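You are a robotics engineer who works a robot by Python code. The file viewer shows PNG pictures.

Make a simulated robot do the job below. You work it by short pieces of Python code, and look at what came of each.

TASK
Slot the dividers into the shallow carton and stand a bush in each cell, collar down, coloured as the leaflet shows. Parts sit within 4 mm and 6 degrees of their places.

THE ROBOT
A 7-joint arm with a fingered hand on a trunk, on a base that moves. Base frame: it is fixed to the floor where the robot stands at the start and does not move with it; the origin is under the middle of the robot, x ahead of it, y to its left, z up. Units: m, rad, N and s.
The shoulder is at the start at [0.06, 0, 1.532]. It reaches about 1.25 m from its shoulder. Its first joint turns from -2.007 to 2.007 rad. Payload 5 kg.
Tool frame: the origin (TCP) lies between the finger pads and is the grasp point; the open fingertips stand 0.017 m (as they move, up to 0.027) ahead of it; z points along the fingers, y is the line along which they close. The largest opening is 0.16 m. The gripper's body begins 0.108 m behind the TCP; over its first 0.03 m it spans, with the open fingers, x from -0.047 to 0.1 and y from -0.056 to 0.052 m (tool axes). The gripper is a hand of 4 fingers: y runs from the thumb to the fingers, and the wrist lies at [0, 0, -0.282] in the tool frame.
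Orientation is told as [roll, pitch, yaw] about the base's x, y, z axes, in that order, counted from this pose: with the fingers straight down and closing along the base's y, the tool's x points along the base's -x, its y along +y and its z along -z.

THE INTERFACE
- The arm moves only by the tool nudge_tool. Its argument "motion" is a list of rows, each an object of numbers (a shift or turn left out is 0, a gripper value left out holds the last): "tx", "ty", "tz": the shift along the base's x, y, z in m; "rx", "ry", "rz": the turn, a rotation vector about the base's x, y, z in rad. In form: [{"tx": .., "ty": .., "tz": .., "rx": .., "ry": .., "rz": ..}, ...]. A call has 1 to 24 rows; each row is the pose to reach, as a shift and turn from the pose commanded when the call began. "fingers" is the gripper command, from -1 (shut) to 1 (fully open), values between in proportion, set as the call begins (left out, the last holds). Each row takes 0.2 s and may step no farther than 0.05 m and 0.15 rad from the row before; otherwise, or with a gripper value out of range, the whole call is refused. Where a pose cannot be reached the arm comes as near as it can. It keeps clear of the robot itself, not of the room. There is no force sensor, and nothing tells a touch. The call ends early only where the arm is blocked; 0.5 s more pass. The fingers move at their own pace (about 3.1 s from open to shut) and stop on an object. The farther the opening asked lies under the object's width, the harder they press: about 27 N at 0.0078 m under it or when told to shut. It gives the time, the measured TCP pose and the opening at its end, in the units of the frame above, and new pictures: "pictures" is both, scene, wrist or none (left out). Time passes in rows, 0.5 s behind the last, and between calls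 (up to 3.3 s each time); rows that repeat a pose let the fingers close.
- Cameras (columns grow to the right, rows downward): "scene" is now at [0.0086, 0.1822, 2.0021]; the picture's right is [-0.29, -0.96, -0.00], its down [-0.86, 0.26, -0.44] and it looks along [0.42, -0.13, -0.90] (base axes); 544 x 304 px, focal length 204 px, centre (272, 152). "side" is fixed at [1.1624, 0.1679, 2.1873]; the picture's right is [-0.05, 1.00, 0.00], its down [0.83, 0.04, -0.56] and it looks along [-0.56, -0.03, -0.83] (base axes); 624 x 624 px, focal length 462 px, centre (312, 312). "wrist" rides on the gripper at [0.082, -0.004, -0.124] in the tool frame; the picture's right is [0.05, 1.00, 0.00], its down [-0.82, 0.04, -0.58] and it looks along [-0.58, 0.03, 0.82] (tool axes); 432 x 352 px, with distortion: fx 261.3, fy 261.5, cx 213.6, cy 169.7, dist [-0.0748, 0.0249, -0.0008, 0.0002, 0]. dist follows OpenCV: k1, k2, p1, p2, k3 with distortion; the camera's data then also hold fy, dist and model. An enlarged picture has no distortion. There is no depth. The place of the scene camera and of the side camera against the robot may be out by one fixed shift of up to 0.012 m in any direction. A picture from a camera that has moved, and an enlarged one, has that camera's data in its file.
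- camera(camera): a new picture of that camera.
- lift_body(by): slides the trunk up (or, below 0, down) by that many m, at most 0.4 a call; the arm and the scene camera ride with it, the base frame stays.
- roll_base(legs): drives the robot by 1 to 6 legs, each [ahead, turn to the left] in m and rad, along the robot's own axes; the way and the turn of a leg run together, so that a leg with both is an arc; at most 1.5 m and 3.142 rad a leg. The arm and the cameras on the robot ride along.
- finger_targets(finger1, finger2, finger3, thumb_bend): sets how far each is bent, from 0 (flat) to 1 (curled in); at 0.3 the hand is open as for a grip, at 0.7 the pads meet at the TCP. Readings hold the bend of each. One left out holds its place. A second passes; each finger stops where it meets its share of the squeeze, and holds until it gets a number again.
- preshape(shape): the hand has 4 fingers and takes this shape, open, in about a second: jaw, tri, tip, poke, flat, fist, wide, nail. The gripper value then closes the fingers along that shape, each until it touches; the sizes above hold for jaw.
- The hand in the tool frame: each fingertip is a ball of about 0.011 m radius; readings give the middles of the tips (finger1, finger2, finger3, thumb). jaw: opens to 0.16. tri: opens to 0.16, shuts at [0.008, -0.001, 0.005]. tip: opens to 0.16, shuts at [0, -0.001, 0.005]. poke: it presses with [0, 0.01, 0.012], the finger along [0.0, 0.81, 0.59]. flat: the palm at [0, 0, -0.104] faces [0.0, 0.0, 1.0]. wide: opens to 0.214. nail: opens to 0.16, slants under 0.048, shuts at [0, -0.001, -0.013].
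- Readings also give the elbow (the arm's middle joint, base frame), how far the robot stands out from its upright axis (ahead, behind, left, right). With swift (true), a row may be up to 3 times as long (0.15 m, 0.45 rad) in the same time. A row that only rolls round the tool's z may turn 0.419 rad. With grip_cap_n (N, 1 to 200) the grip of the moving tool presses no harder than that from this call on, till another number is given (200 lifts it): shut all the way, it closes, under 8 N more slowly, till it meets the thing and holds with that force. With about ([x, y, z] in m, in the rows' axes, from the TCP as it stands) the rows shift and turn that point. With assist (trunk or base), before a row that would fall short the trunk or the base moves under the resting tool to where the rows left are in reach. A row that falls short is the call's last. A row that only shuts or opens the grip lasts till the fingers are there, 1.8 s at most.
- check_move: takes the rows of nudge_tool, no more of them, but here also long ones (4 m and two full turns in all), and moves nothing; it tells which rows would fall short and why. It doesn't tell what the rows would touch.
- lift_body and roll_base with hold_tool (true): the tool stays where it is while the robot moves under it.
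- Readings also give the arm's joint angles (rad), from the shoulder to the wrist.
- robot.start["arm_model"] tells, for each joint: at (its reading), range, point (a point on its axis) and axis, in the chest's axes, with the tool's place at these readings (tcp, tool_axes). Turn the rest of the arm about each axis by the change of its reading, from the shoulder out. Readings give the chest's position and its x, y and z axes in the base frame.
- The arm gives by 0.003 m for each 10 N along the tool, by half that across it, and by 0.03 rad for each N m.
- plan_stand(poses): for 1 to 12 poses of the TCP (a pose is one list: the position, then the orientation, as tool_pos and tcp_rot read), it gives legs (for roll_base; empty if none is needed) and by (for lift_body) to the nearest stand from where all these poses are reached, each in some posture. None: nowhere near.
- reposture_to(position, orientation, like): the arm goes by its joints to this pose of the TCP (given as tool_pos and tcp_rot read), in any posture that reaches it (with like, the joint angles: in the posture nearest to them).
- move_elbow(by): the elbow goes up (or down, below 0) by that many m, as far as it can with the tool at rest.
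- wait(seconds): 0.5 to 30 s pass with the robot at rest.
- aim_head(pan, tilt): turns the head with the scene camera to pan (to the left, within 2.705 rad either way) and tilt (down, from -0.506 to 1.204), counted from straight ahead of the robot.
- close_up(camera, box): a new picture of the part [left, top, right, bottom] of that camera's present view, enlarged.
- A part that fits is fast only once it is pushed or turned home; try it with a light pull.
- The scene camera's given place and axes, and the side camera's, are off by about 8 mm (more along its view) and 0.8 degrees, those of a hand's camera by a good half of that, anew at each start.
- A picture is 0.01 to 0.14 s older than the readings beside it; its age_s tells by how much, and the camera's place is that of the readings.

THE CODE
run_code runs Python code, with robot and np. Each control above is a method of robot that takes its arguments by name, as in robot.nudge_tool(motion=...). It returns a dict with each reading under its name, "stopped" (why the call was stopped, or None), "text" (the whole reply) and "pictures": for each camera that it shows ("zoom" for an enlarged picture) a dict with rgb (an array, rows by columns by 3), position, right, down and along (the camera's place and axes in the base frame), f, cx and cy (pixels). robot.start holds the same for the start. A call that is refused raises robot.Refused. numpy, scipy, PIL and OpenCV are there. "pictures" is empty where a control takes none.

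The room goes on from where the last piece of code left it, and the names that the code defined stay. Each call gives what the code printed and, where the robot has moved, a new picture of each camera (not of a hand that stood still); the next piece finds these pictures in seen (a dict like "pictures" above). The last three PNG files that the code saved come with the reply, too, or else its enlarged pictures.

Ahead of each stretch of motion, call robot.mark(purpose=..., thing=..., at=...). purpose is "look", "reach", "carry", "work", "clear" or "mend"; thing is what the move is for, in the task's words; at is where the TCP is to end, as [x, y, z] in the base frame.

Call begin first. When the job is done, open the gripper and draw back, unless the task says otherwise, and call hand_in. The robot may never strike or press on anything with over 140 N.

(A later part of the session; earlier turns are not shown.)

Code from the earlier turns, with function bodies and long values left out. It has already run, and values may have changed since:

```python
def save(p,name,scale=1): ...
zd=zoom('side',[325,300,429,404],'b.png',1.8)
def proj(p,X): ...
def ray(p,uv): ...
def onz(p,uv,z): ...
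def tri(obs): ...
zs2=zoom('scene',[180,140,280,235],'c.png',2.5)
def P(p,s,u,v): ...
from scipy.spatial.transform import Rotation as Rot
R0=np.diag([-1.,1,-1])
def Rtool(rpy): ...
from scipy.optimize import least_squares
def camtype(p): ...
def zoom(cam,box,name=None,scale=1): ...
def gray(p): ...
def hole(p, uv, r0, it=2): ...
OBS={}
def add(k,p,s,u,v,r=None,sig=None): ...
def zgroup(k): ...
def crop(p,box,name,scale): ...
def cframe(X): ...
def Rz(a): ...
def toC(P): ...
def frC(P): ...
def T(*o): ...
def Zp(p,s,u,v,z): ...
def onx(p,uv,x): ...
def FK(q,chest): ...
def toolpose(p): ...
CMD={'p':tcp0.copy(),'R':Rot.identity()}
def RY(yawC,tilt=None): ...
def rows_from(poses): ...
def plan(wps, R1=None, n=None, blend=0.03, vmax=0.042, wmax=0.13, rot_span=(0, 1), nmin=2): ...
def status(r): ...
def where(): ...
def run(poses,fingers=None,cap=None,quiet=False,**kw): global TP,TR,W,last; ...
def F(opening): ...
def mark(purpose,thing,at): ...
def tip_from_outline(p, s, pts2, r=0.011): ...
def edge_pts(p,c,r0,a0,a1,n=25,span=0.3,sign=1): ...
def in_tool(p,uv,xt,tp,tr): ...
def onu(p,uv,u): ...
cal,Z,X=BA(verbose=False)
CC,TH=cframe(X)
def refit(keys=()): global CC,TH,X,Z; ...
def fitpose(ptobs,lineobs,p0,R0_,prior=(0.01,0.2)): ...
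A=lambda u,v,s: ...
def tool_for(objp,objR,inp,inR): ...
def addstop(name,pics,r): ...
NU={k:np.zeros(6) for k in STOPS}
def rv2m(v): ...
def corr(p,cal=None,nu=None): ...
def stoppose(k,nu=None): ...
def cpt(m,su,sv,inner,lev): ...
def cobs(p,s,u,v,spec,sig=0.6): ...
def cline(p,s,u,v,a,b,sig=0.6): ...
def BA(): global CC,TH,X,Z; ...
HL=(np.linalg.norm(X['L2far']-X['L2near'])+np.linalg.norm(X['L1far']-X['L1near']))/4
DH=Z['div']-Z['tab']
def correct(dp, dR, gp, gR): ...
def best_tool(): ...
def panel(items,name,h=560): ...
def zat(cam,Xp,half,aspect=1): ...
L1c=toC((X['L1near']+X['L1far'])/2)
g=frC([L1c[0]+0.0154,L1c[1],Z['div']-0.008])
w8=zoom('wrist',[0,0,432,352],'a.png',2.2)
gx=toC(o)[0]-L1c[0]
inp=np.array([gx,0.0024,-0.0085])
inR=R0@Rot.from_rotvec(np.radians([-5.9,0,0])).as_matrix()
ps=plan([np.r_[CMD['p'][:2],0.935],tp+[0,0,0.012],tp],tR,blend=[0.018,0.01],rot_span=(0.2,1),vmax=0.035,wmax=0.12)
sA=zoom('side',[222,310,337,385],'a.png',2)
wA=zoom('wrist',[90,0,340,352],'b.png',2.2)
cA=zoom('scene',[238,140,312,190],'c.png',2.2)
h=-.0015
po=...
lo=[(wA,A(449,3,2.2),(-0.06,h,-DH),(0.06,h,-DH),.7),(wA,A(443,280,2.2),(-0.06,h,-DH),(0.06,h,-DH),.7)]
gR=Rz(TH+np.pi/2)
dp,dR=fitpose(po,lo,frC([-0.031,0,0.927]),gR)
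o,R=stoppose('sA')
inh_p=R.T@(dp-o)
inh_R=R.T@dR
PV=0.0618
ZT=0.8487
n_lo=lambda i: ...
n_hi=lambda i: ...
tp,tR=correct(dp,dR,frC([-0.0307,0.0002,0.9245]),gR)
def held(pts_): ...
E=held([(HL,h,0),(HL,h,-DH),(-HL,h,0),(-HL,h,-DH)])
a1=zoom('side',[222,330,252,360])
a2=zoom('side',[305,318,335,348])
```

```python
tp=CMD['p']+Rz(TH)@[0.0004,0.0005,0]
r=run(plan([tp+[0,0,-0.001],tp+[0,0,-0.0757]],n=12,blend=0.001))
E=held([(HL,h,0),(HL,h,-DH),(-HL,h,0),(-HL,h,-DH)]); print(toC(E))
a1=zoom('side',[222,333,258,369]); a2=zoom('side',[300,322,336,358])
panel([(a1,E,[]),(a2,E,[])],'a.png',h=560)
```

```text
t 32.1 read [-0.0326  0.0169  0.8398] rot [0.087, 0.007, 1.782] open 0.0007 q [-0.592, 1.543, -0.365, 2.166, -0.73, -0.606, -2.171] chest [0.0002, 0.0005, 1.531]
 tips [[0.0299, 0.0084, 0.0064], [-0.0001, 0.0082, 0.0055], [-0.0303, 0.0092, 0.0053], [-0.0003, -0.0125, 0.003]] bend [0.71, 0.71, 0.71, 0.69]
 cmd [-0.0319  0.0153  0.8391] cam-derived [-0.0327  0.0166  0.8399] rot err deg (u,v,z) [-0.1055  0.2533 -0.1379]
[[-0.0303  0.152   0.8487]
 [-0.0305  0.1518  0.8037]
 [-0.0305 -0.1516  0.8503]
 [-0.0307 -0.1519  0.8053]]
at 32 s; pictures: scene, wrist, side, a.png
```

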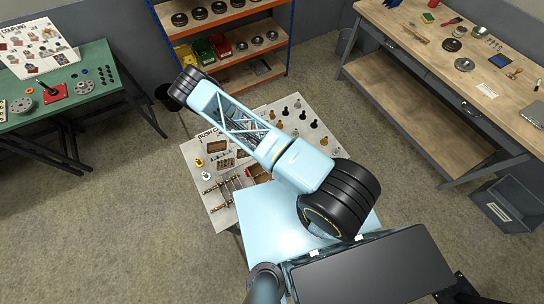

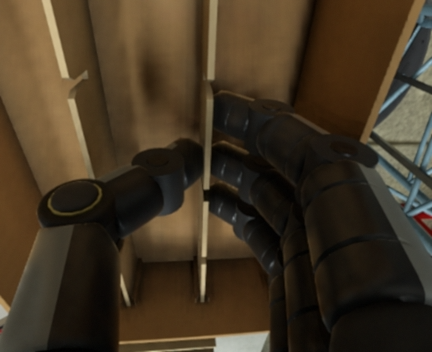

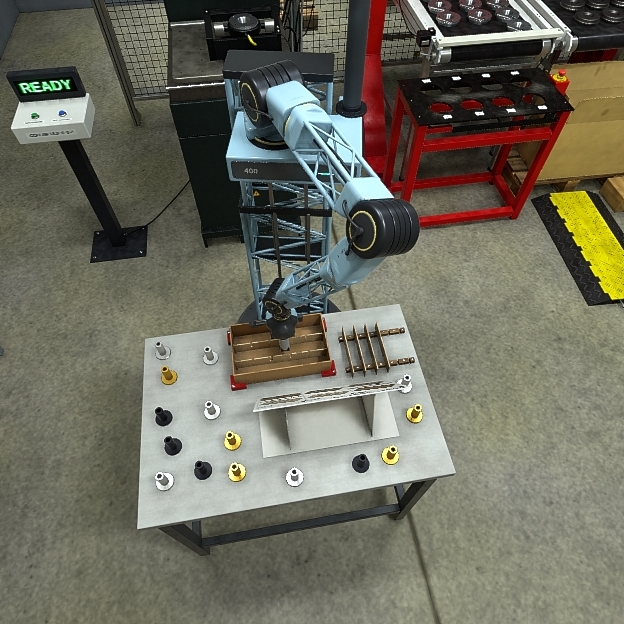

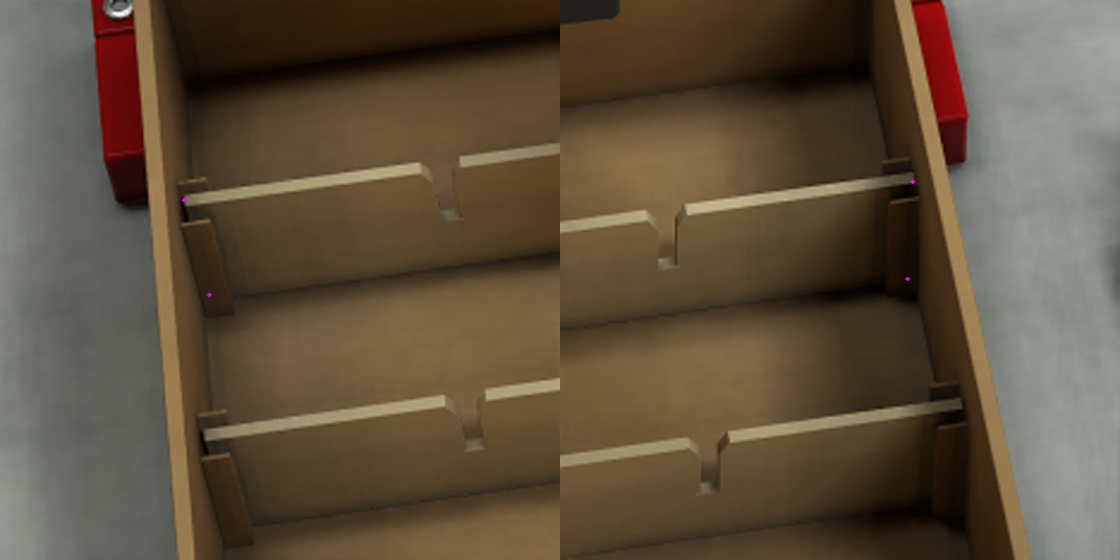

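```python
SD=[]
for a,b in[((191,285),(311,783)),((313,266),(441,763)),((436,249),(572,742)),((557,233),(700,722))]:
    p0,p1=Zp(zd,1.8,*a,Z['div']),Zp(zd,1.8,*b,Z['div']); SD.append((p0+p1)/2); print(p0,p1,p1[0]-p0[0])
HS=0.0892
g=frC([SD[0][0]-0.0145,SD[0][1],Z['div']-0.006])
mark('clear','second long divider',CMD['p']+[0,0,0.07])
r=run([(CMD['p'].copy(),CMD['R'])],fingers=F(0.0095),quiet=True)
ps=plan([CMD['p']+[0,0,0.075],np.r_[g[:2],0.918],np.r_[g[:2],0.872]],RY(0,[-3.5,0,0]),blend=[0.025,0.025],rot_span=(0.17,0.92),vmax=0.035,wmax=0.14); print(len(ps))
print(robot.check_move(motion=rows_from(ps))['text'])
mark('reach','short divider',g)
r=run(ps)
wB=zoom('wrist',[0,0,432,352],'a.png',2.2)
sB=zoom('side',[222,310,337,385],'b.png',1.8)
```

```text
[-0.049   0.224   0.8443] [0.1295 0.2242 0.8443] 0.17850170209209737
[-0.0498  0.2639  0.8443] [0.1293 0.264  0.8443] 0.17904717863556469
[-0.0497  0.3042  0.8443] [0.1288 0.3044 0.8443] 0.17852244524516936
[-0.0494  0.3439  0.8443] [0.1285 0.3441 0.8443] 0.17790691745081566
18
every row is in reach
fingertips at the last pose, as now bent (base frame): [[0.342, 0.244, 0.865], [0.372, 0.25, 0.866], [0.401, 0.257, 0.866], [0.379, 0.22, 0.869]]
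t 37.6 read [0.0259 0.2263 0.8719] rot [-0.06, 0.002, 0.222] open 0.0089 q [-0.696, 1.335, -0.012, 2.103, 0.152, -0.271, -1.246] chest [-0.0, 0.0008, 1.5313]
 tips [[0.0297, 0.0145, 0.0055], [-0.0001, 0.0162, 0.007], [-0.0296, 0.0146, 0.0063], [0.0, -0.017, 0.0041]] bend [0.68, 0.67, 0.68, 0.68]
 cmd [0.0257 0.2241 0.872 ] cam-derived [0.0266 0.2247 0.8731] rot err deg (u,v,z) [ 0.1053  0.1388 -0.1154]
at 38 s; pictures: scene, wrist, side, a.png, b.png
```

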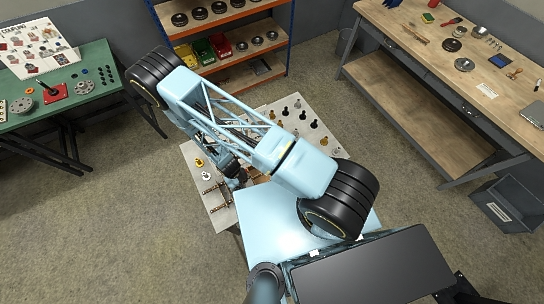

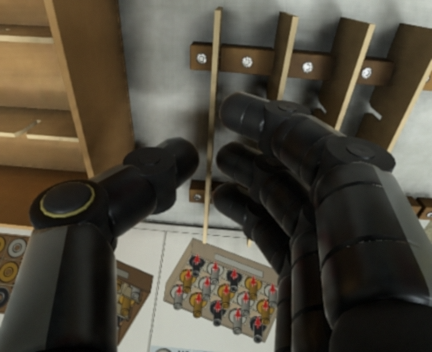

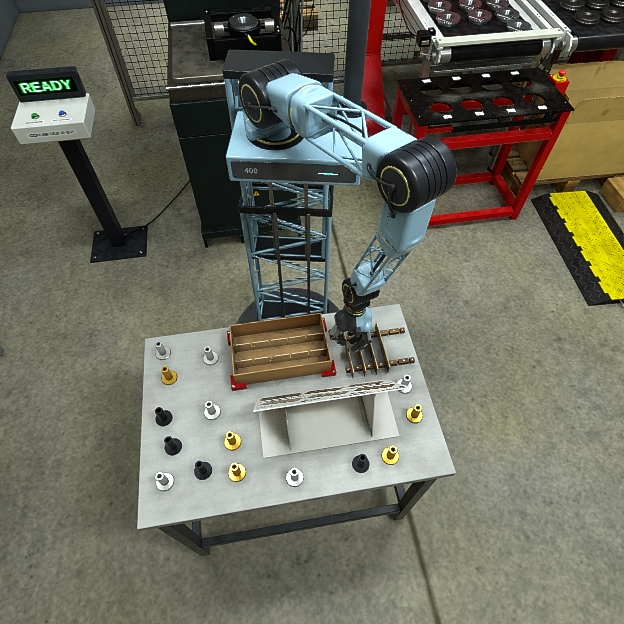

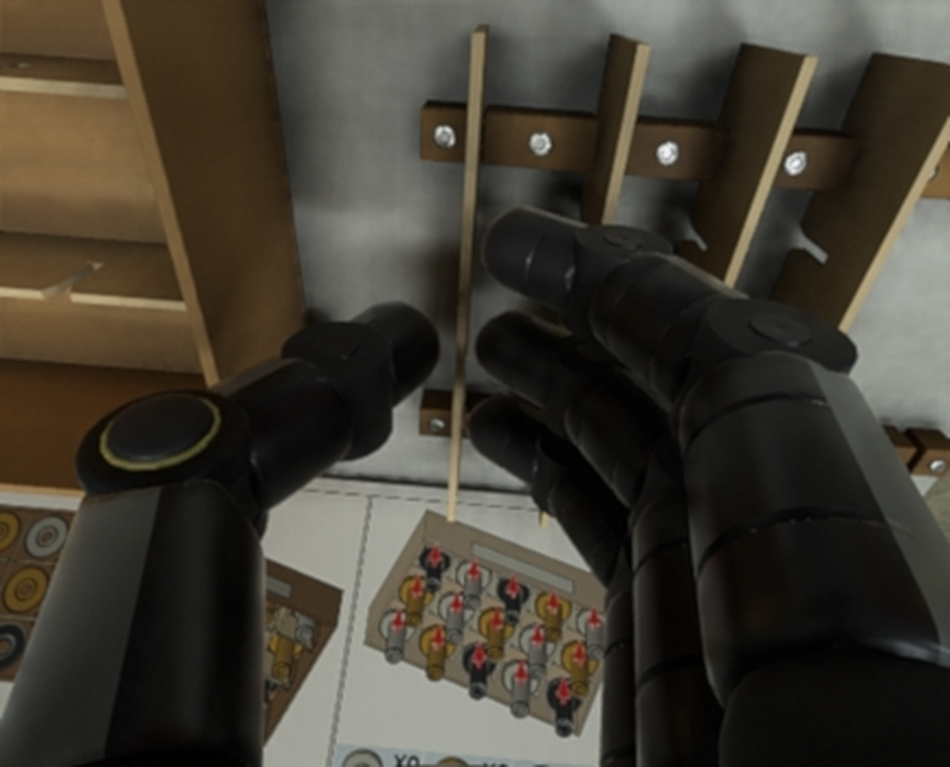

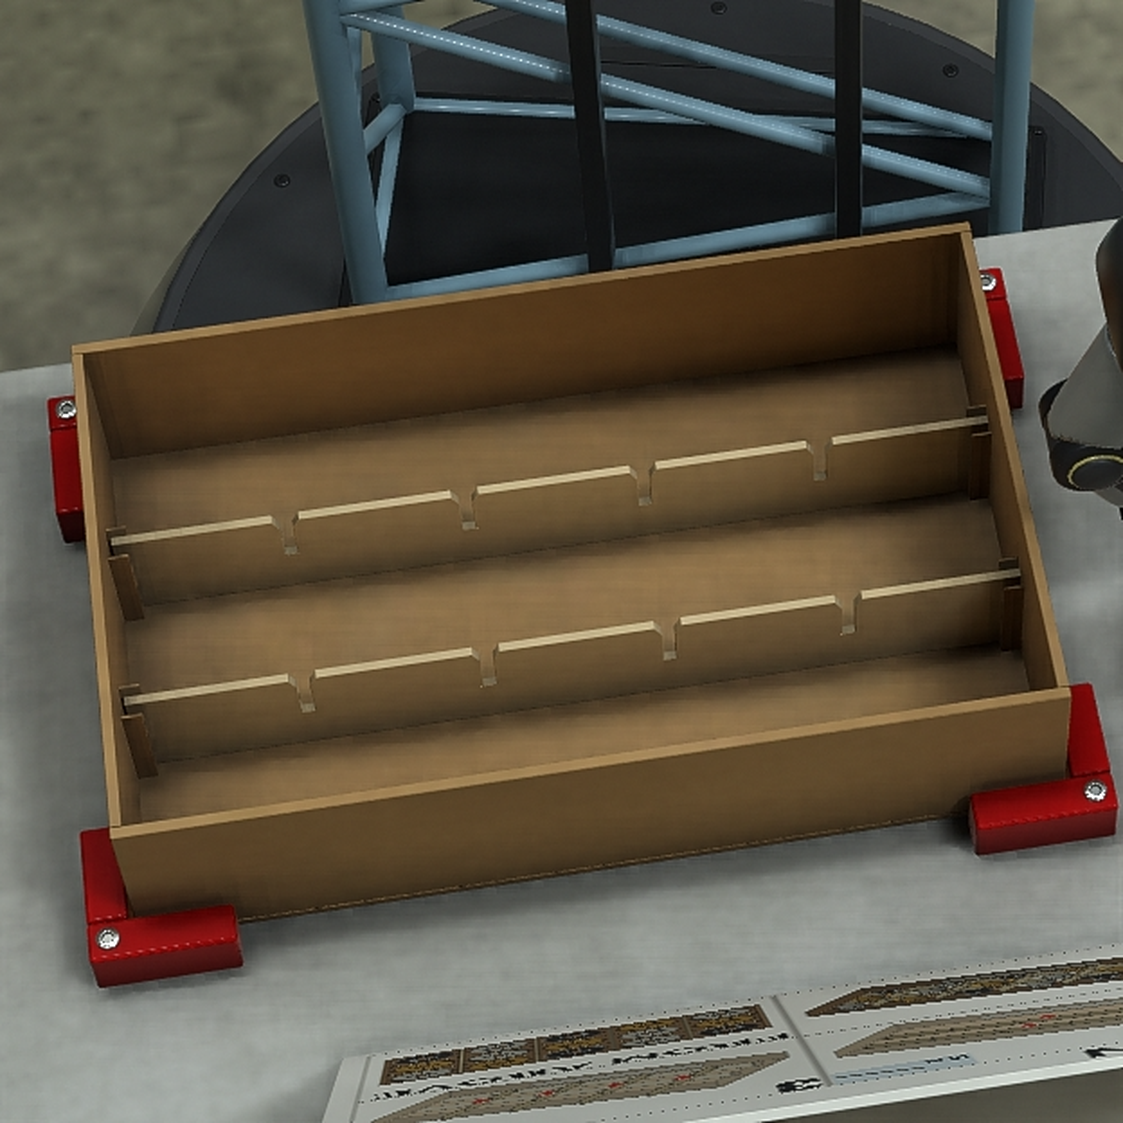

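```python
addstop('sB',[wB],last); NU['sB']=np.zeros(6)
def zgroup(k):
    if k.endswith('top'): return 'bush'
    if k.startswith('tab'): return 'tab'
    if k.startswith('scr'): return 'scr'
    if k.startswith('rack'): return 'rack'
    if k[:2] in('L1','L2'): return 'div'
    if k[0]=='D': return 'div'
    if k.startswith('lfT'): return 'lf'
    return k
for i,(a,b) in enumerate([((191,285),(311,783)),((313,266),(441,763)),((436,249),(572,742)),((557,233),(700,722))]):
    add('D%dn'%i,zd,1.8,*a,sig=.8); add('D%df'%i,zd,1.8,*b,sig=.8)
add('D0f',zs2,2.5,709,238); add('D3f',zs2,2.5,559,318)
add('D0n',wB,2.2,479,32); add('D0f',wB,2.2,451,520); add('D1n',wB,2.2,643,44); add('D2n',wB,2.2,811,57); add('rackNR',wB,2.2,444,136); add('rackFR',wB,2.2,437,424)
cline(wB,2.2,122,2,(-1,1,0,'zr'),(1,1,0,'zr')); cline(wB,2.2,217,372,(-1,1,0,'zr'),(1,1,0,'zr')); cline(wB,2.2,105,2,(-1,1,1,'zr'),(1,1,1,'zr'))
BA()
SD=[toC((X['D%dn'%i]+X['D%df'%i])/2) for i in range(4)]; print(SD,[np.linalg.norm(X['D%dn'%i]-X['D%df'%i]) for i in range(4)])
nn=np.array([Zp(sB,1.8,*uv,ZT) for uv in[(271,520),(299,515),(450,495),(478,491),(628,470),(656,466),(805,445),(833,441)]]); nf=np.array([Zp(sB,1.8,*uv,ZT) for uv in[(287,678),(316,674),(471,652),(500,648),(653,626),(682,621),(834,599),(863,595)]])
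print((nn[0::2]+nn[1::2])/2,(nf[0::2]+nf[1::2])/2)
print('tool',toC(stoppose('sB')[0]),'cmd',toC(CMD['p']))
```

```text
cost 68.3 {'side': array([-0.006 , -0.0017,  0.0009,  0.003 , -0.0008, -0.0048]), 'scene': array([ 0.0082,  0.0052,  0.0185, -0.0084,  0.0078, -0.0011]), 'wrist': array([ 0.0024, -0.0024, -0.0011, -0.0032,  0.0079, -0.0034])}
{'cx': 0.4003, 'cy': 0.0119, 'th': 0.2224, 'hu': 0.0949, 'hv': 0.1572, 't': 0.0038, 'zr': 0.8758, 'zf': 0.8047, 'gp': 0.031} deg 12.740025966712858 sd [0.0004 0.0004 0.0013 0.0002 0.0002 0.0001 0.0009 0.0011 0.001 ]
{'bush': 0.8654, 'div': 0.8437, 'lf': 1.0647, 'lfBR': 0.8066, 'rack': 0.8166, 'scr': 0.8228, 'tab': 0.7986}
big: [(((-1, 1, 0, 'zr'), (1, 1, 0, 'zr'), 'sA'), [2.2]), ('s5', [0.1, 2.5, -1.7, 1.0, 0.2, 0.6, 0.3, -0.5, 0.4, -0.8, -0.4, -0.1])]
[array([0.04  , 0.2245, 0.8437]), array([0.0398, 0.2643, 0.8437]), array([0.0396, 0.3047, 0.8437]), array([0.0395, 0.3445, 0.8437])] [np.float64(0.17938227857987246), np.float64(0.17923463944884674), np.float64(0.17863220347924355), np.float64(0.17805587750461052)]
[[-0.0311 -0.0924  0.8487]
 [-0.0309 -0.0307  0.8487]
 [-0.0309  0.0312  0.8487]
 [-0.031   0.0931  0.8487]] [[ 0.0312 -0.0924  0.8487]
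 [ 0.0313 -0.0304  0.8487]
 [ 0.0312  0.0315  0.8487]
 [ 0.031   0.0935  0.8487]]
tool [0.0262 0.2246 0.8731] cmd [0.0257 0.2235 0.872 ]
at 38 s; pictures: none, as the robot has not moved
```

```python
NV=[-0.0924,-0.0305,0.0313,0.0933]; ZT=0.8484; HS=0.0895
o=stoppose('sB')[0]; off=CMD['p']-o
g=frC([SD[0][0]-0.0145,SD[0][1]-0.0002,Z['div']-0.006])
r=run(plan([g+off*[1,1,0.5]],n=5),quiet=True)
r=run([(CMD['p'].copy(),CMD['R'])],fingers=-1)
wC=zoom('wrist',[0,0,432,352],'a.png',2.2)
```

```text
t 40.1 read [0.0245 0.2255 0.8376] rot [-0.057, 0.001, 0.223] open 0.0002 q [-0.691, 1.407, -0.01, 2.042, 0.141, -0.283, -1.241] chest [0.0001, 0.0006, 1.5313]
 tips [[0.0304, 0.0094, 0.0054], [0.0, 0.0089, 0.0061], [-0.0301, 0.0088, 0.006], [-0.0003, -0.0119, 0.0033]] bend [0.71, 0.71, 0.71, 0.7]
 cmd [0.025  0.2233 0.8372] cam-derived [0.0275 0.2246 0.8392] rot err deg (u,v,z) [ 0.3153 -0.048   0.0595]
at 40 s; pictures: scene, wrist, side, a.png
```

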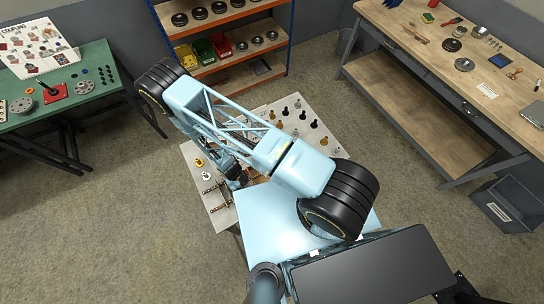

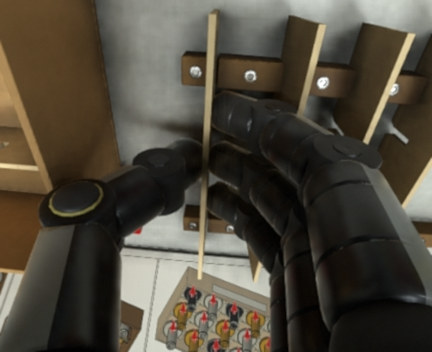

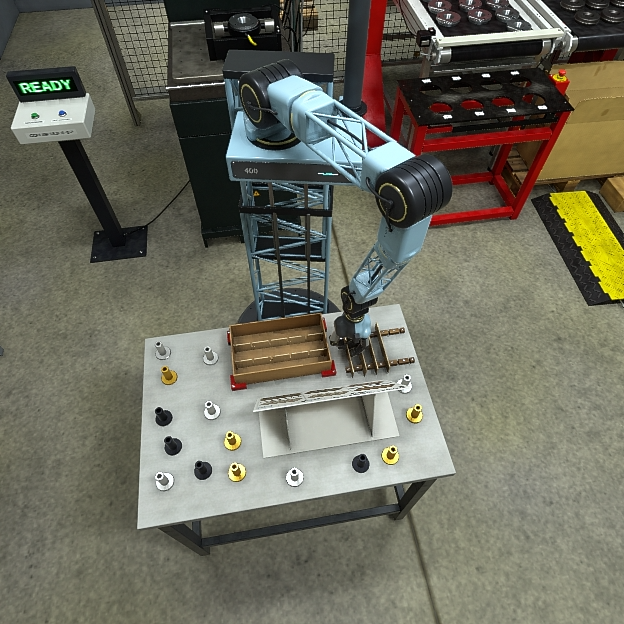

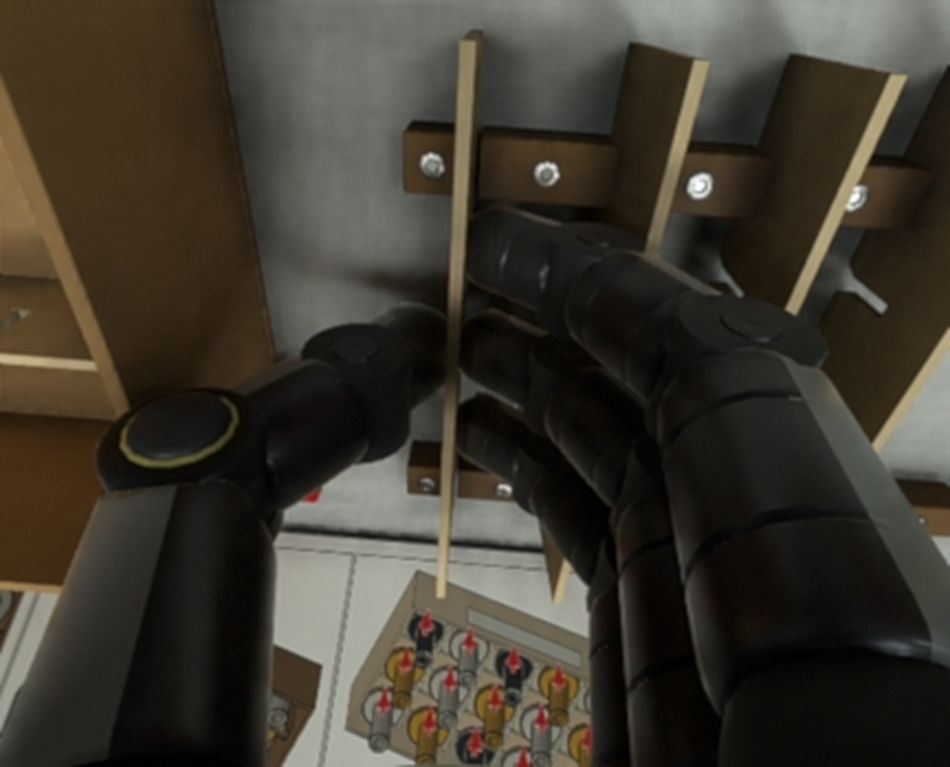

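```python
tp=frC([-0.0145,NV[3]-0.001,0.9215])
mark('carry','short divider',tp-[0,0,0.073])
ps=plan([np.r_[CMD['p'][:2],0.932],tp+[0,0,0.01],tp],RY(0,[1,0,0]),blend=[0.015,0.01],rot_span=(0.3,1),vmax=0.028); print(len(ps))
r=run(ps)
wD=zoom('wrist',[0,0,432,352],'a.png',2.2)
sD=zoom('side',[275,305,339,380],'b.png',1.5)
```

```text
12
t 43.0 read [-0.0153  0.0937  0.9209] rot [0.012, 0.0, 0.224] open 0.0002 q [-0.349, 1.281, -0.035, 2.332, -0.103, -0.475, -1.365] chest [-0.0, 0.0005, 1.5305]
 tips [[0.0304, 0.0094, 0.0054], [0.0, 0.0089, 0.0061], [-0.0301, 0.0088, 0.006], [-0.0003, -0.0111, 0.0029]] bend [0.71, 0.71, 0.71, 0.7]
 cmd [-0.0145  0.0923  0.9215] cam-derived [-0.014   0.0929  0.9212] rot err deg (u,v,z) [-0.1763 -0.1282  0.0076]
at 43 s; pictures: scene, wrist, side, a.png, b.png
```

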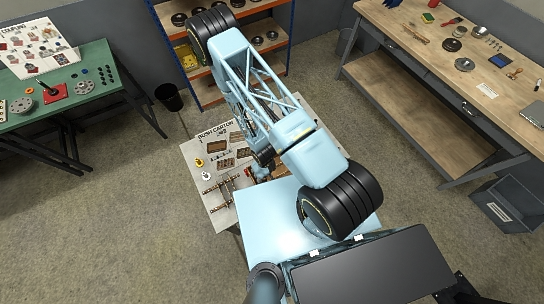

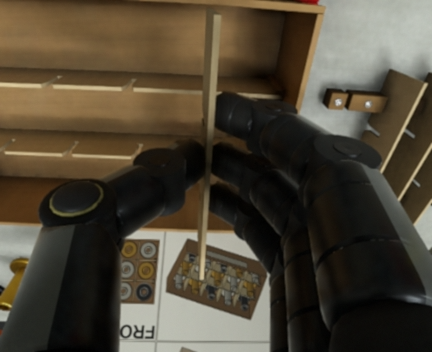

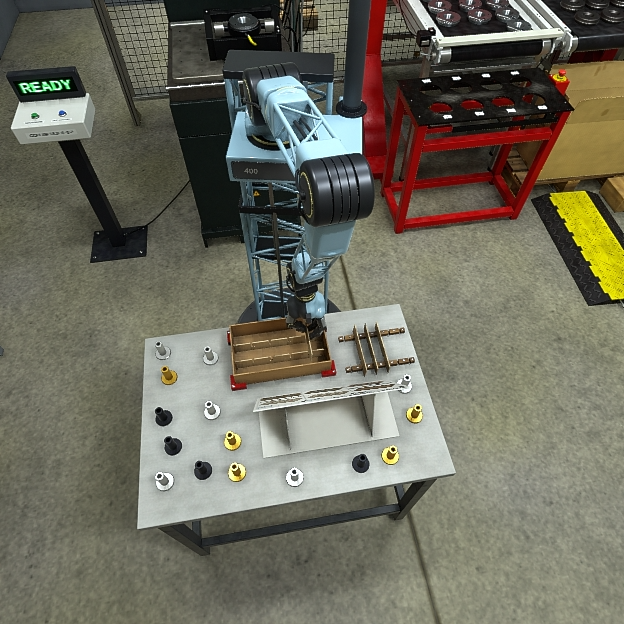

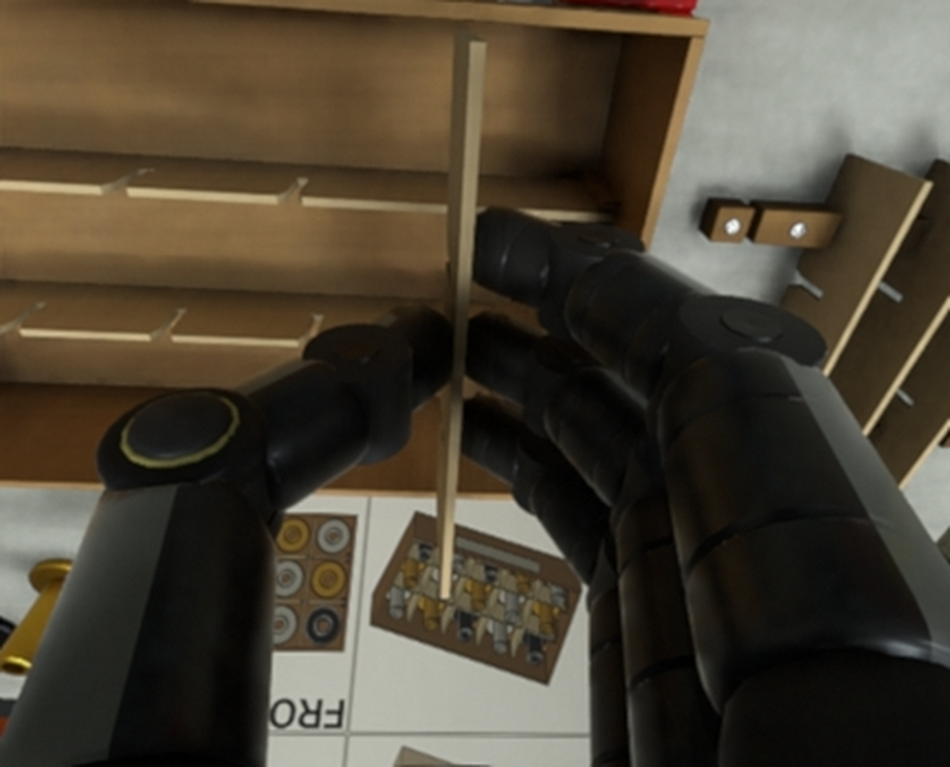

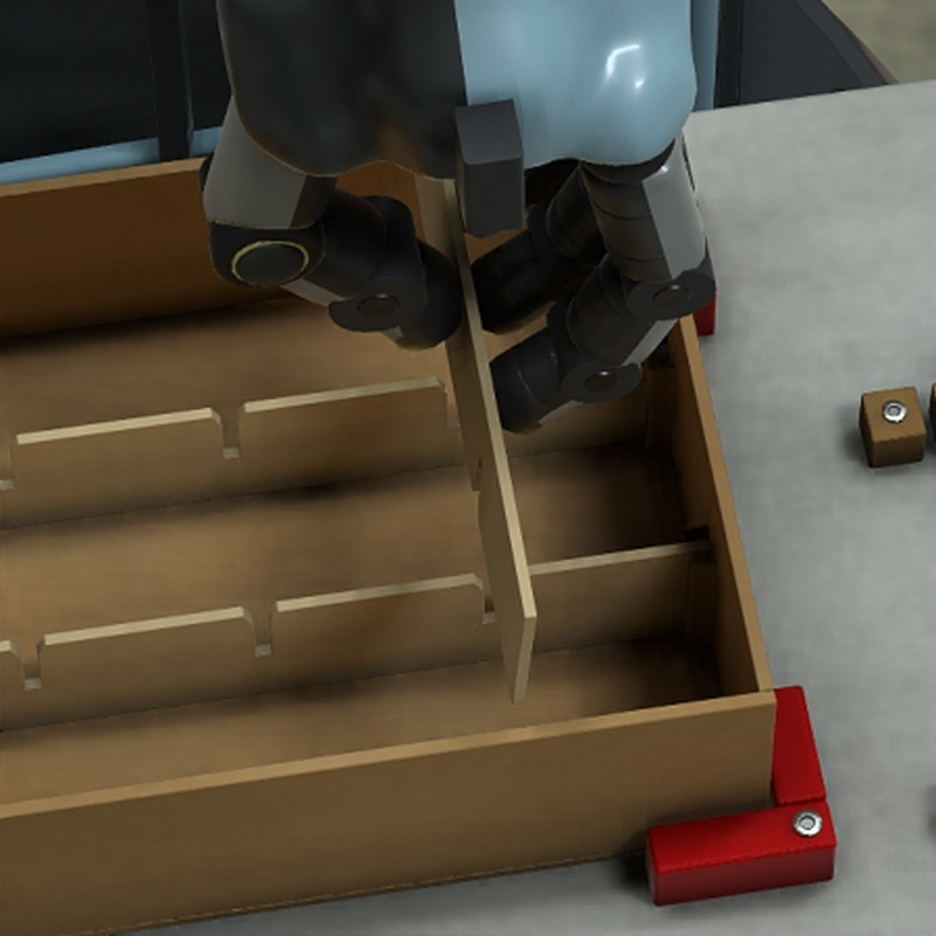

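```python
addstop('sD',[wD],last); NU['sD']=np.zeros(6)
cobs(wD,2.2,709,20,(-1,1,0,'zr')); cobs(wD,2.2,691,37,(-1,1,1,'zr')); cline(wD,2.2,5,487,(1,-1,0,'zr'),(1,1,0,'zr')); cline(wD,2.2,350,496,(1,-1,0,'zr'),(1,1,0,'zr'))
add('rackNR',wD,2.2,732,226); add('D1n',wD,2.2,929,182)
BA()
po=[(wD,A(478,42,2.2),(-HS,0,0),.7),(wD,A(445,599,2.2),(HS,0,0),.7),(wD,A(455,33,2.2),(-HS,-.0015,-DH),1),(sD,A(531,616,1.5),(HS,0,0),1),(sD,A(519,701,1.5),(HS,0,-DH),1)]
lo=[(sD,A(449,182,1.5),(-HS,0,0),(HS,0,0),1),(wD,A(448,200,2.2),(-HS,-.0015,-DH),(HS,-.0015,-DH),.7)]
gR=Rz(TH)
dp,dR=fitpose(po,lo,frC([0,NV[3],0.927]),gR)
def report(dp,dR):
    print(toC(dp),np.degrees(Rot.from_matrix(dR@gR.T).as_rotvec())@Rz(TH))
    print(toC([dp+dR@L for L in[(HS,0,0),(HS,0,-DH),(-HS,0,0),(-HS,0,-DH)]]))
report(dp,dR)
o,R=stoppose('sD'); inh_p=R.T@(dp-o); inh_R=R.T@dR; print('tool',toC(o),'cmd',toC(CMD['p']),inh_p,np.degrees(Rot.from_matrix(R0.T@inh_R).as_rotvec()))
```

```text
cost 80.1 {'side': array([-0.0068, -0.0008,  0.0012,  0.0035, -0.0005, -0.0052]), 'scene': array([ 0.0092,  0.0055,  0.0189, -0.0082,  0.0072, -0.0014]), 'wrist': array([ 0.0027, -0.0024, -0.0008, -0.0033,  0.0063, -0.0041])}
{'cx': 0.4003, 'cy': 0.0117, 'th': 0.223, 'hu': 0.095, 'hv': 0.1571, 't': 0.0038, 'zr': 0.8755, 'zf': 0.8045, 'gp': 0.031} deg 12.776604834695423 sd [0.0003 0.0003 0.0012 0.0002 0.0002 0.0001 0.0008 0.001  0.001 ]
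{'bush': 0.8652, 'div': 0.8437, 'lf': 1.0643, 'lfBR': 0.8063, 'rack': 0.8164, 'scr': 0.8227, 'tab': 0.7986}
big: [(('D1n', 'wrist', 'sD'), [-4.7, -0.3]), ('s5', [0.2, 2.4, -1.8, 1.0, 0.1, 0.8, 0.3, -0.5, 0.3, -0.8, -0.5, 0.1]), ('sB', [-0.9, 0.3, 0.4, -0.3, 0.1, 0.3, 0.4, -1.7, 2.0, 0.1, 0.4, -0.3])]
res [-0.2  0.4  0.   0.8 -0.  -2.2 -0.  -0.9  0.   1.9  0.2  0.3]
[-0.0008  0.0945  0.9286] [-3.8484 -0.6233 -0.0772]
[[ 0.0887  0.0944  0.9296]
 [ 0.0892  0.0914  0.8846]
 [-0.0903  0.0946  0.9277]
 [-0.0898  0.0915  0.8827]]
tool [-0.0141  0.0938  0.9207] cmd [-0.0143  0.0926  0.9215] [-0.0133  0.0008 -0.0079] [-4.559  -0.555  -0.0388]
at 43 s; pictures: none, as the robot has not moved
```

```python
OBS['D1n'].pop(); BA()
def fitshort(po,lo,v,z):
    global inh_p,inh_R
    dp,dR=fitpose(po,lo,frC([0,v,z]),gR,prior=(0.01,np.array([0.2,0.002,0.05]))); return dp,dR
gR=Rz(TH); dp,dR=fitshort(po,lo,NV[3],0.927); report(dp,dR)
o,R=stoppose('sD'); inh_p=R.T@(dp-o); inh_R=R.T@dR; print(inh_p,np.degrees(Rot.from_matrix(R0.T@inh_R).as_rotvec()))
tp,tR=correct(dp,dR,frC([0,NV[3],0.9245]),gR)
ps=plan([tp,tp+[0,0,-0.0505]],tR,n=9,blend=0.001,rot_span=(0,0.3))
r=run(ps)
E=held([(HS,0,0),(HS,0,-DH),(-HS,0,0),(-HS,0,-DH)]); print(toC(E))
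a1=zoom('side',[290,328,334,372]); a2=zoom('wrist',[130,0,300,300])
panel([(a1,E,[]),(a2,E,[])],'a.png',h=600)
```

```text
cost 71.4 {'side': array([-0.006 , -0.001 ,  0.0014,  0.0033, -0.0009, -0.0051]), 'scene': array([ 0.0088,  0.0055,  0.019 , -0.0082,  0.0074, -0.0015]), 'wrist': array([ 0.0024, -0.0023, -0.0008, -0.003 ,  0.0079, -0.0036])}
{'cx': 0.4003, 'cy': 0.0117, 'th': 0.2231, 'hu': 0.095, 'hv': 0.1572, 't': 0.0038, 'zr': 0.8754, 'zf': 0.8043, 'gp': 0.031} deg 12.780636506397784 sd [0.0003 0.0003 0.0012 0.0002 0.0002 0.0001 0.0008 0.001  0.001 ]
{'bush': 0.8651, 'div': 0.8435, 'lf': 1.0642, 'lfBR': 0.8064, 'rack': 0.8164, 'scr': 0.8226, 'tab': 0.7984}
big: [('s5', [0.0, 2.5, -1.7, 0.9, 0.2, 0.7, 0.2, -0.5, 0.4, -0.8, -0.4, 0.0])]
res [-0.5  2.  -0.1 -0.2  0.2 -3.7 -0.3 -0.2  0.3  0.2  0.2  0.6]
[-0.0007  0.0943  0.9303] [-3.3842  0.6757  0.0334]
[[ 0.0888  0.0943  0.9292]
 [ 0.0883  0.0916  0.8842]
 [-0.0902  0.0942  0.9313]
 [-0.0907  0.0916  0.8863]]
[-0.0135  0.0006 -0.0092] [-4.1481  0.737   0.0433]
t 45.0 read [-0.0136  0.0934  0.8658] rot [0.08, -0.009, 0.224] open 0.0002 q [-0.269, 1.403, -0.014, 2.236, -0.187, -0.517, -1.367] chest [0.0001, 0.0004, 1.5305]
 tips [[0.0304, 0.0094, 0.0054], [0.0, 0.0089, 0.0061], [-0.0301, 0.0088, 0.006], [-0.0003, -0.0111, 0.0029]] bend [0.71, 0.71, 0.71, 0.7]
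 cmd [-0.0135  0.0921  0.865 ] cam-derived [-0.0128  0.0927  0.8656] rot err deg (u,v,z) [0.1736 0.0634 0.1202]
[[ 0.0897  0.0931  0.8748]
 [ 0.0895  0.0934  0.8297]
 [-0.0893  0.0927  0.8753]
 [-0.0895  0.0931  0.8302]]
at 45 s; pictures: scene, wrist, side, a.png
```

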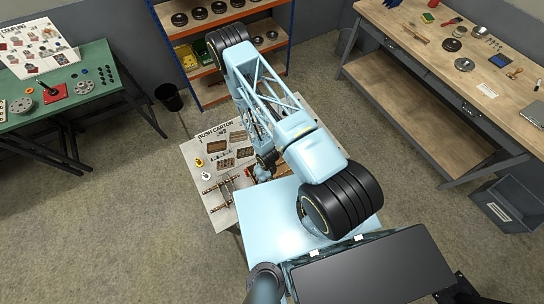

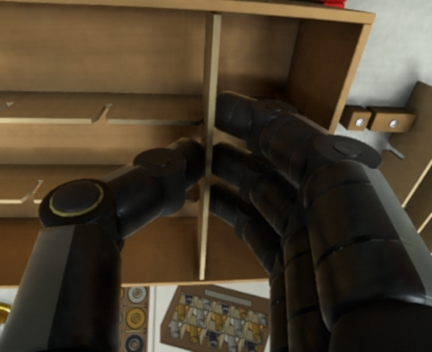

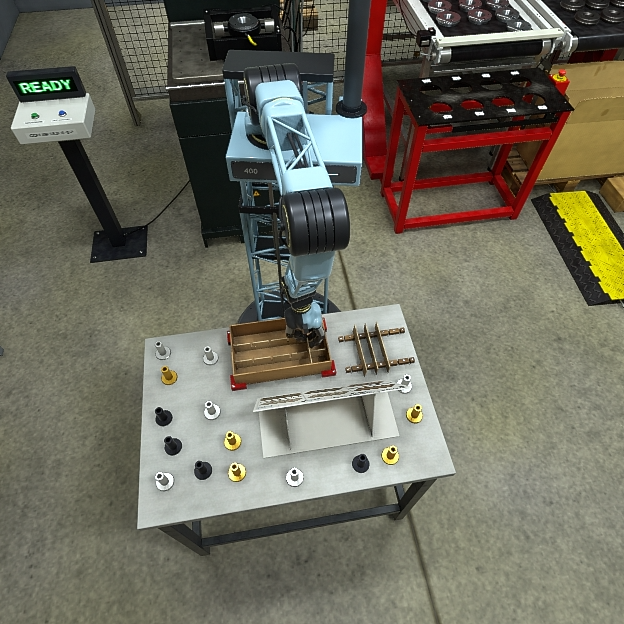

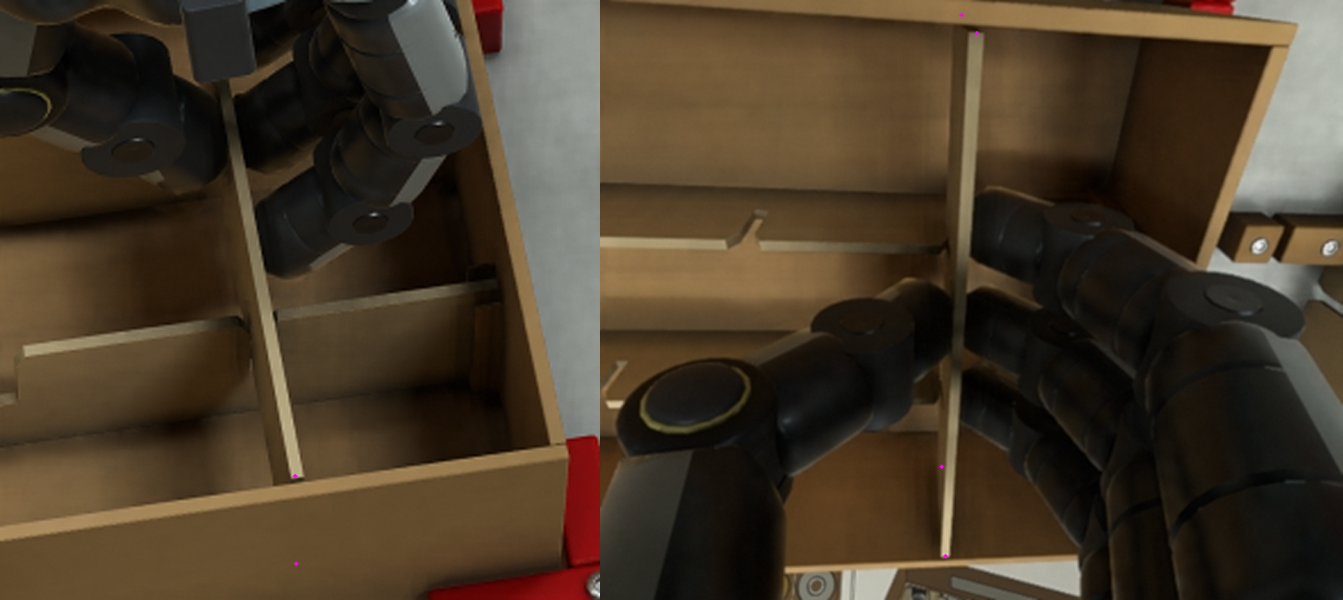

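```python
tp=CMD['p']+Rz(TH)@[-0.0005,0,-0.021]
r=run(plan([tp],Rot.from_rotvec(Rz(TH)@np.radians([0,0.4,0]))*CMD['R'],n=5))
E=held([(HS,0,0),(-HS,0,0)]); print(toC(E))
a1=zoom('side',[290,328,334,372]); a2=zoom('wrist',[130,0,300,300])
mark('clear','short divider',CMD['p']+[0,0,0.07])
r=run([(CMD['p'].copy(),CMD['R'])],fingers=F(0.0095),quiet=True)
a3=zoom('wrist',[130,0,300,300]); E2=[frC([u,NV[3],ZT]) for u in(-HS,HS)]
panel([(a2,E,[]),(a3,E2,[])],'a.png',h=500)
```

```text
t 46.4 read [-0.0154  0.0928  0.8448] rot [0.08, -0.009, 0.224] open 0.0005 q [-0.271, 1.447, -0.016, 2.197, -0.188, -0.524, -1.363] chest [0.0002, 0.0005, 1.5305]
 tips [[0.0294, 0.0093, 0.0054], [0.0, 0.0089, 0.0061], [-0.0301, 0.0088, 0.006], [-0.0003, -0.0111, 0.0029]] bend [0.71, 0.71, 0.71, 0.7]
 cmd [-0.014   0.0921  0.844 ] cam-derived [-0.0139  0.0925  0.8448] rot err deg (u,v,z) [ 0.0847 -0.3193  0.0909]
[[ 0.0882  0.0927  0.8539]
 [-0.0908  0.0924  0.8544]]
at 48 s; pictures: scene, wrist, side, a.png
```

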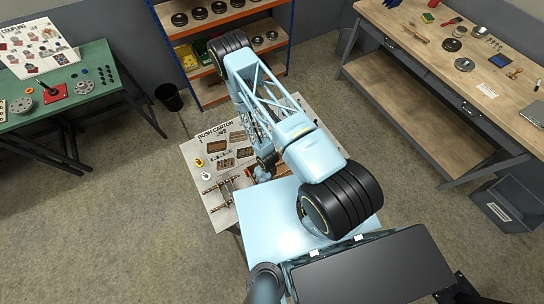

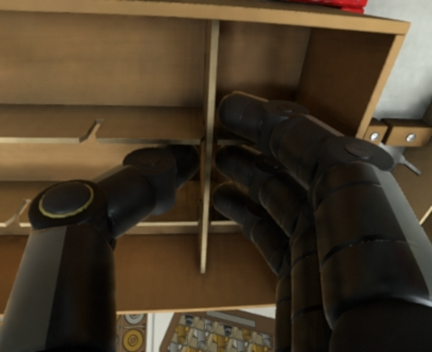

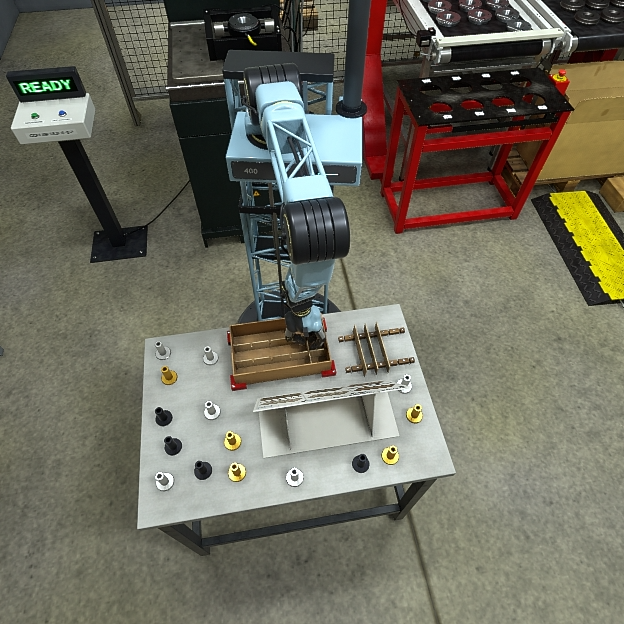

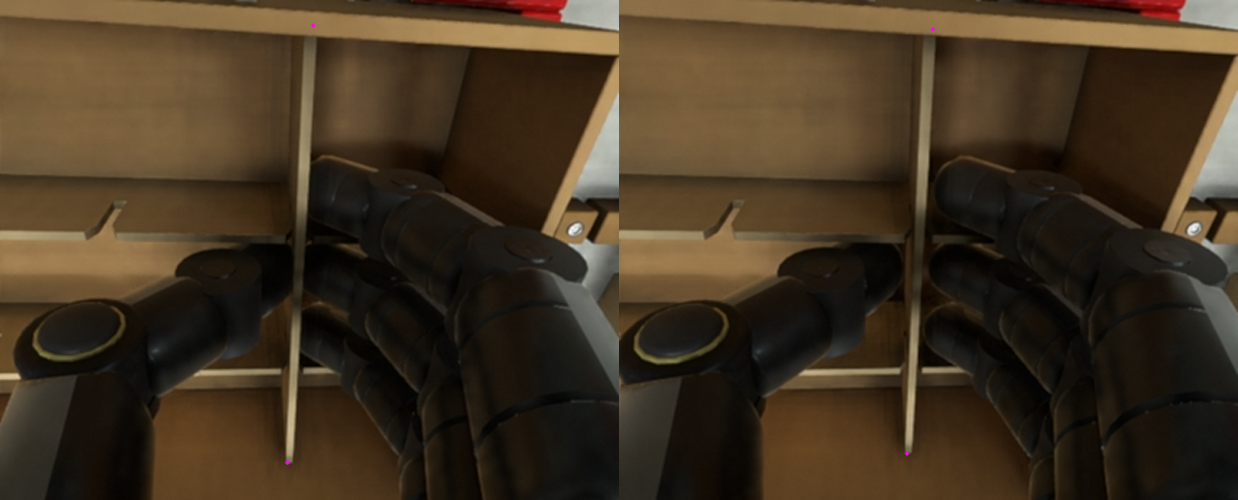

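```python
def fitpose(ptobs,lineobs,p0,R0_,prior=(0.01,0.2)):
    def res(x):
        R=Rot.from_rotvec(Rz(TH)@x[3:]).as_matrix()@R0_; t=p0+x[:3]; r=[]
        for p,uv,L,s in ptobs: r+=list((proj(corr(p),t+R@np.array(L))[0]-uv)/s)
        for p,uv,La,Lb,s in lineobs:
            a,b=proj(corr(p),[t+R@np.array(La),t+R@np.array(Lb)]); d=(b-a)/np.linalg.norm(b-a); e=np.array(uv)-a
            r.append((d[0]*e[1]-d[1]*e[0])/s)
        return np.r_[r,x[:3]/prior[0],x[3:]/prior[1]]
    s=least_squares(res,np.zeros(6),x_scale=0.01); print('res',np.round(s.fun[:-6],1))
    return p0+s.x[:3],Rot.from_rotvec(Rz(TH)@s.x[3:]).as_matrix()@R0_
SD=[toC((X['D%dn'%i]+X['D%df'%i])/2) for i in range(4)]
LEAN=RY(0,[4.2,0,0])
def reach_short(i):
    global g,wB
    g=frC([SD[i][0]-0.015,SD[i][1]-0.0007,Z['div']-0.0068])
    ps=plan([np.r_[CMD['p'][:2],0.915],np.r_[g[:2],0.918],np.r_[g[:2],0.87]],LEAN,blend=[0.025,0.025],rot_span=(0.2,0.9),vmax=0.038)
    mark('reach','short divider',g); run(ps)
    wB=zoom('wrist',[0,0,432,352])
    panel([(wB,[X['D%dn'%j] for j in range(i,4)]+[X['D%df'%i],X['rackNR']],[])],'a.png',h=704)
reach_short(1)
```

```text
t 50.6 read [0.0242 0.2643 0.8701] rot [0.074, 0.0, 0.224] open 0.0087 q [-0.576, 1.344, 0.096, 2.101, 0.072, -0.333, -1.265] chest [0.0001, 0.0006, 1.531]
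 tips [[0.0298, 0.0154, 0.006], [0.0001, 0.0156, 0.0061], [-0.0299, 0.0156, 0.0064], [-0.0002, -0.0169, 0.0044]] bend [0.68, 0.68, 0.68, 0.68]
 cmd [0.025  0.2636 0.87  ] cam-derived [0.0258 0.2639 0.8705] rot err deg (u,v,z) [ 0.1008 -0.0633 -0.0182]
at 51 s; pictures: scene, wrist, side, a.png
```

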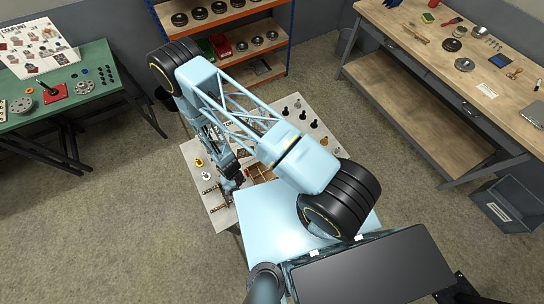

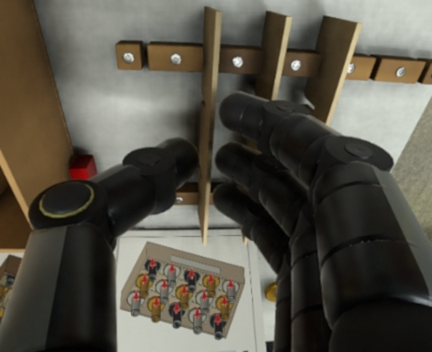

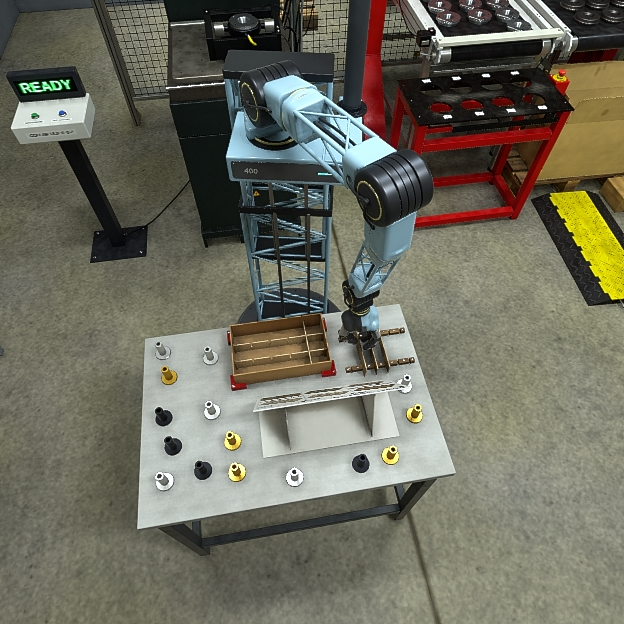

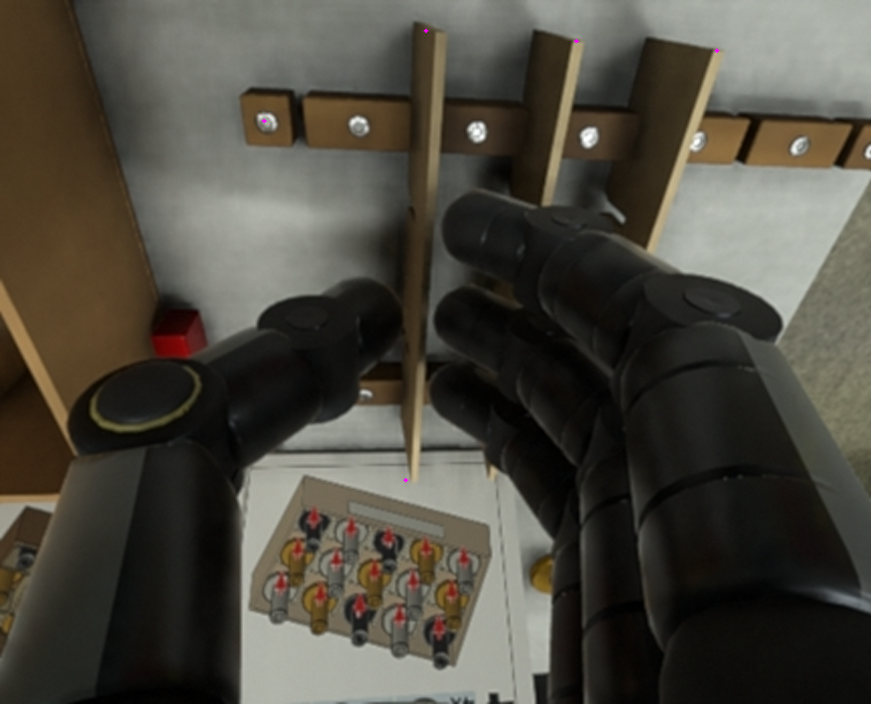

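```python
def take_short(dv,slot):
    global wD,sD
    run(plan([g+Rz(TH)@[0,dv,0.028],g+Rz(TH)@[0,dv,0]],n=5,blend=0.003),quiet=True)
    run([(CMD['p'].copy(),CMD['R'])],fingers=-1,quiet=True); print('opening',last['opening'],last['fingertips'])
    tp=frC([-0.0148,NV[slot]-0.0010,0.9195])
    mark('carry','short divider',tp-[0,0,0.073])
    ps=plan([np.r_[CMD['p'][:2],0.93],tp+[0,0,0.011],tp],LEAN,blend=[0.015,0.01],vmax=0.034); print(len(ps))
    run(ps)
    wD=zoom('wrist',[0,0,432,352],'a.png',2.2)
    u,v=proj(corr(dict(robot.start['pictures']['side'],cam='side')),frC([0.05,NV[slot],0.9]))[0]
    sD=zoom('side',[u-26,v-26,u+26,v+26],'b.png',1.2)
    E=held([(HS,0,0),(HS,0,-DH),(-HS,0,0),(-HS,-.0015,-DH)]); print(proj(corr(wD),E)*2.2,proj(corr(sD),E)*1.2)
take_short(0.0013,2)
```

```text
opening 0.0 [[0.0305, 0.0098, 0.0063], [0.0, 0.0098, 0.0061], [-0.0306, 0.0093, 0.0066], [0.0002, -0.0123, 0.004]]
13
t 55.8 read [-0.0162  0.0319  0.9204] rot [0.073, 0.004, 0.225] open 0.0000 q [-0.129, 1.288, -0.056, 2.32, -0.278, -0.471, -1.435] chest [-0.0002, 0.0009, 1.5337]
 tips [[0.0305, 0.0098, 0.0063], [0.0, 0.009, 0.0072], [-0.0306, 0.0093, 0.0066], [-0.0002, -0.0105, 0.0023]] bend [0.7, 0.71, 0.71, 0.71]
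 cmd [-0.0148  0.0303  0.9195] cam-derived [-0.0146  0.0293  0.9188] rot err deg (u,v,z) [-0.0294  0.08    0.0714]
[[448.4656 598.929 ]
 [444.0277 503.3695]
 [484.9558  40.6403]
 [460.8995  21.2366]] [[ 391.417   463.6884]
 [ 398.0847  559.3316]
 [ 280.4672 -221.2186]
 [ 283.0649 -114.1137]]
at 56 s; pictures: scene, wrist, side, a.png, b.png
```

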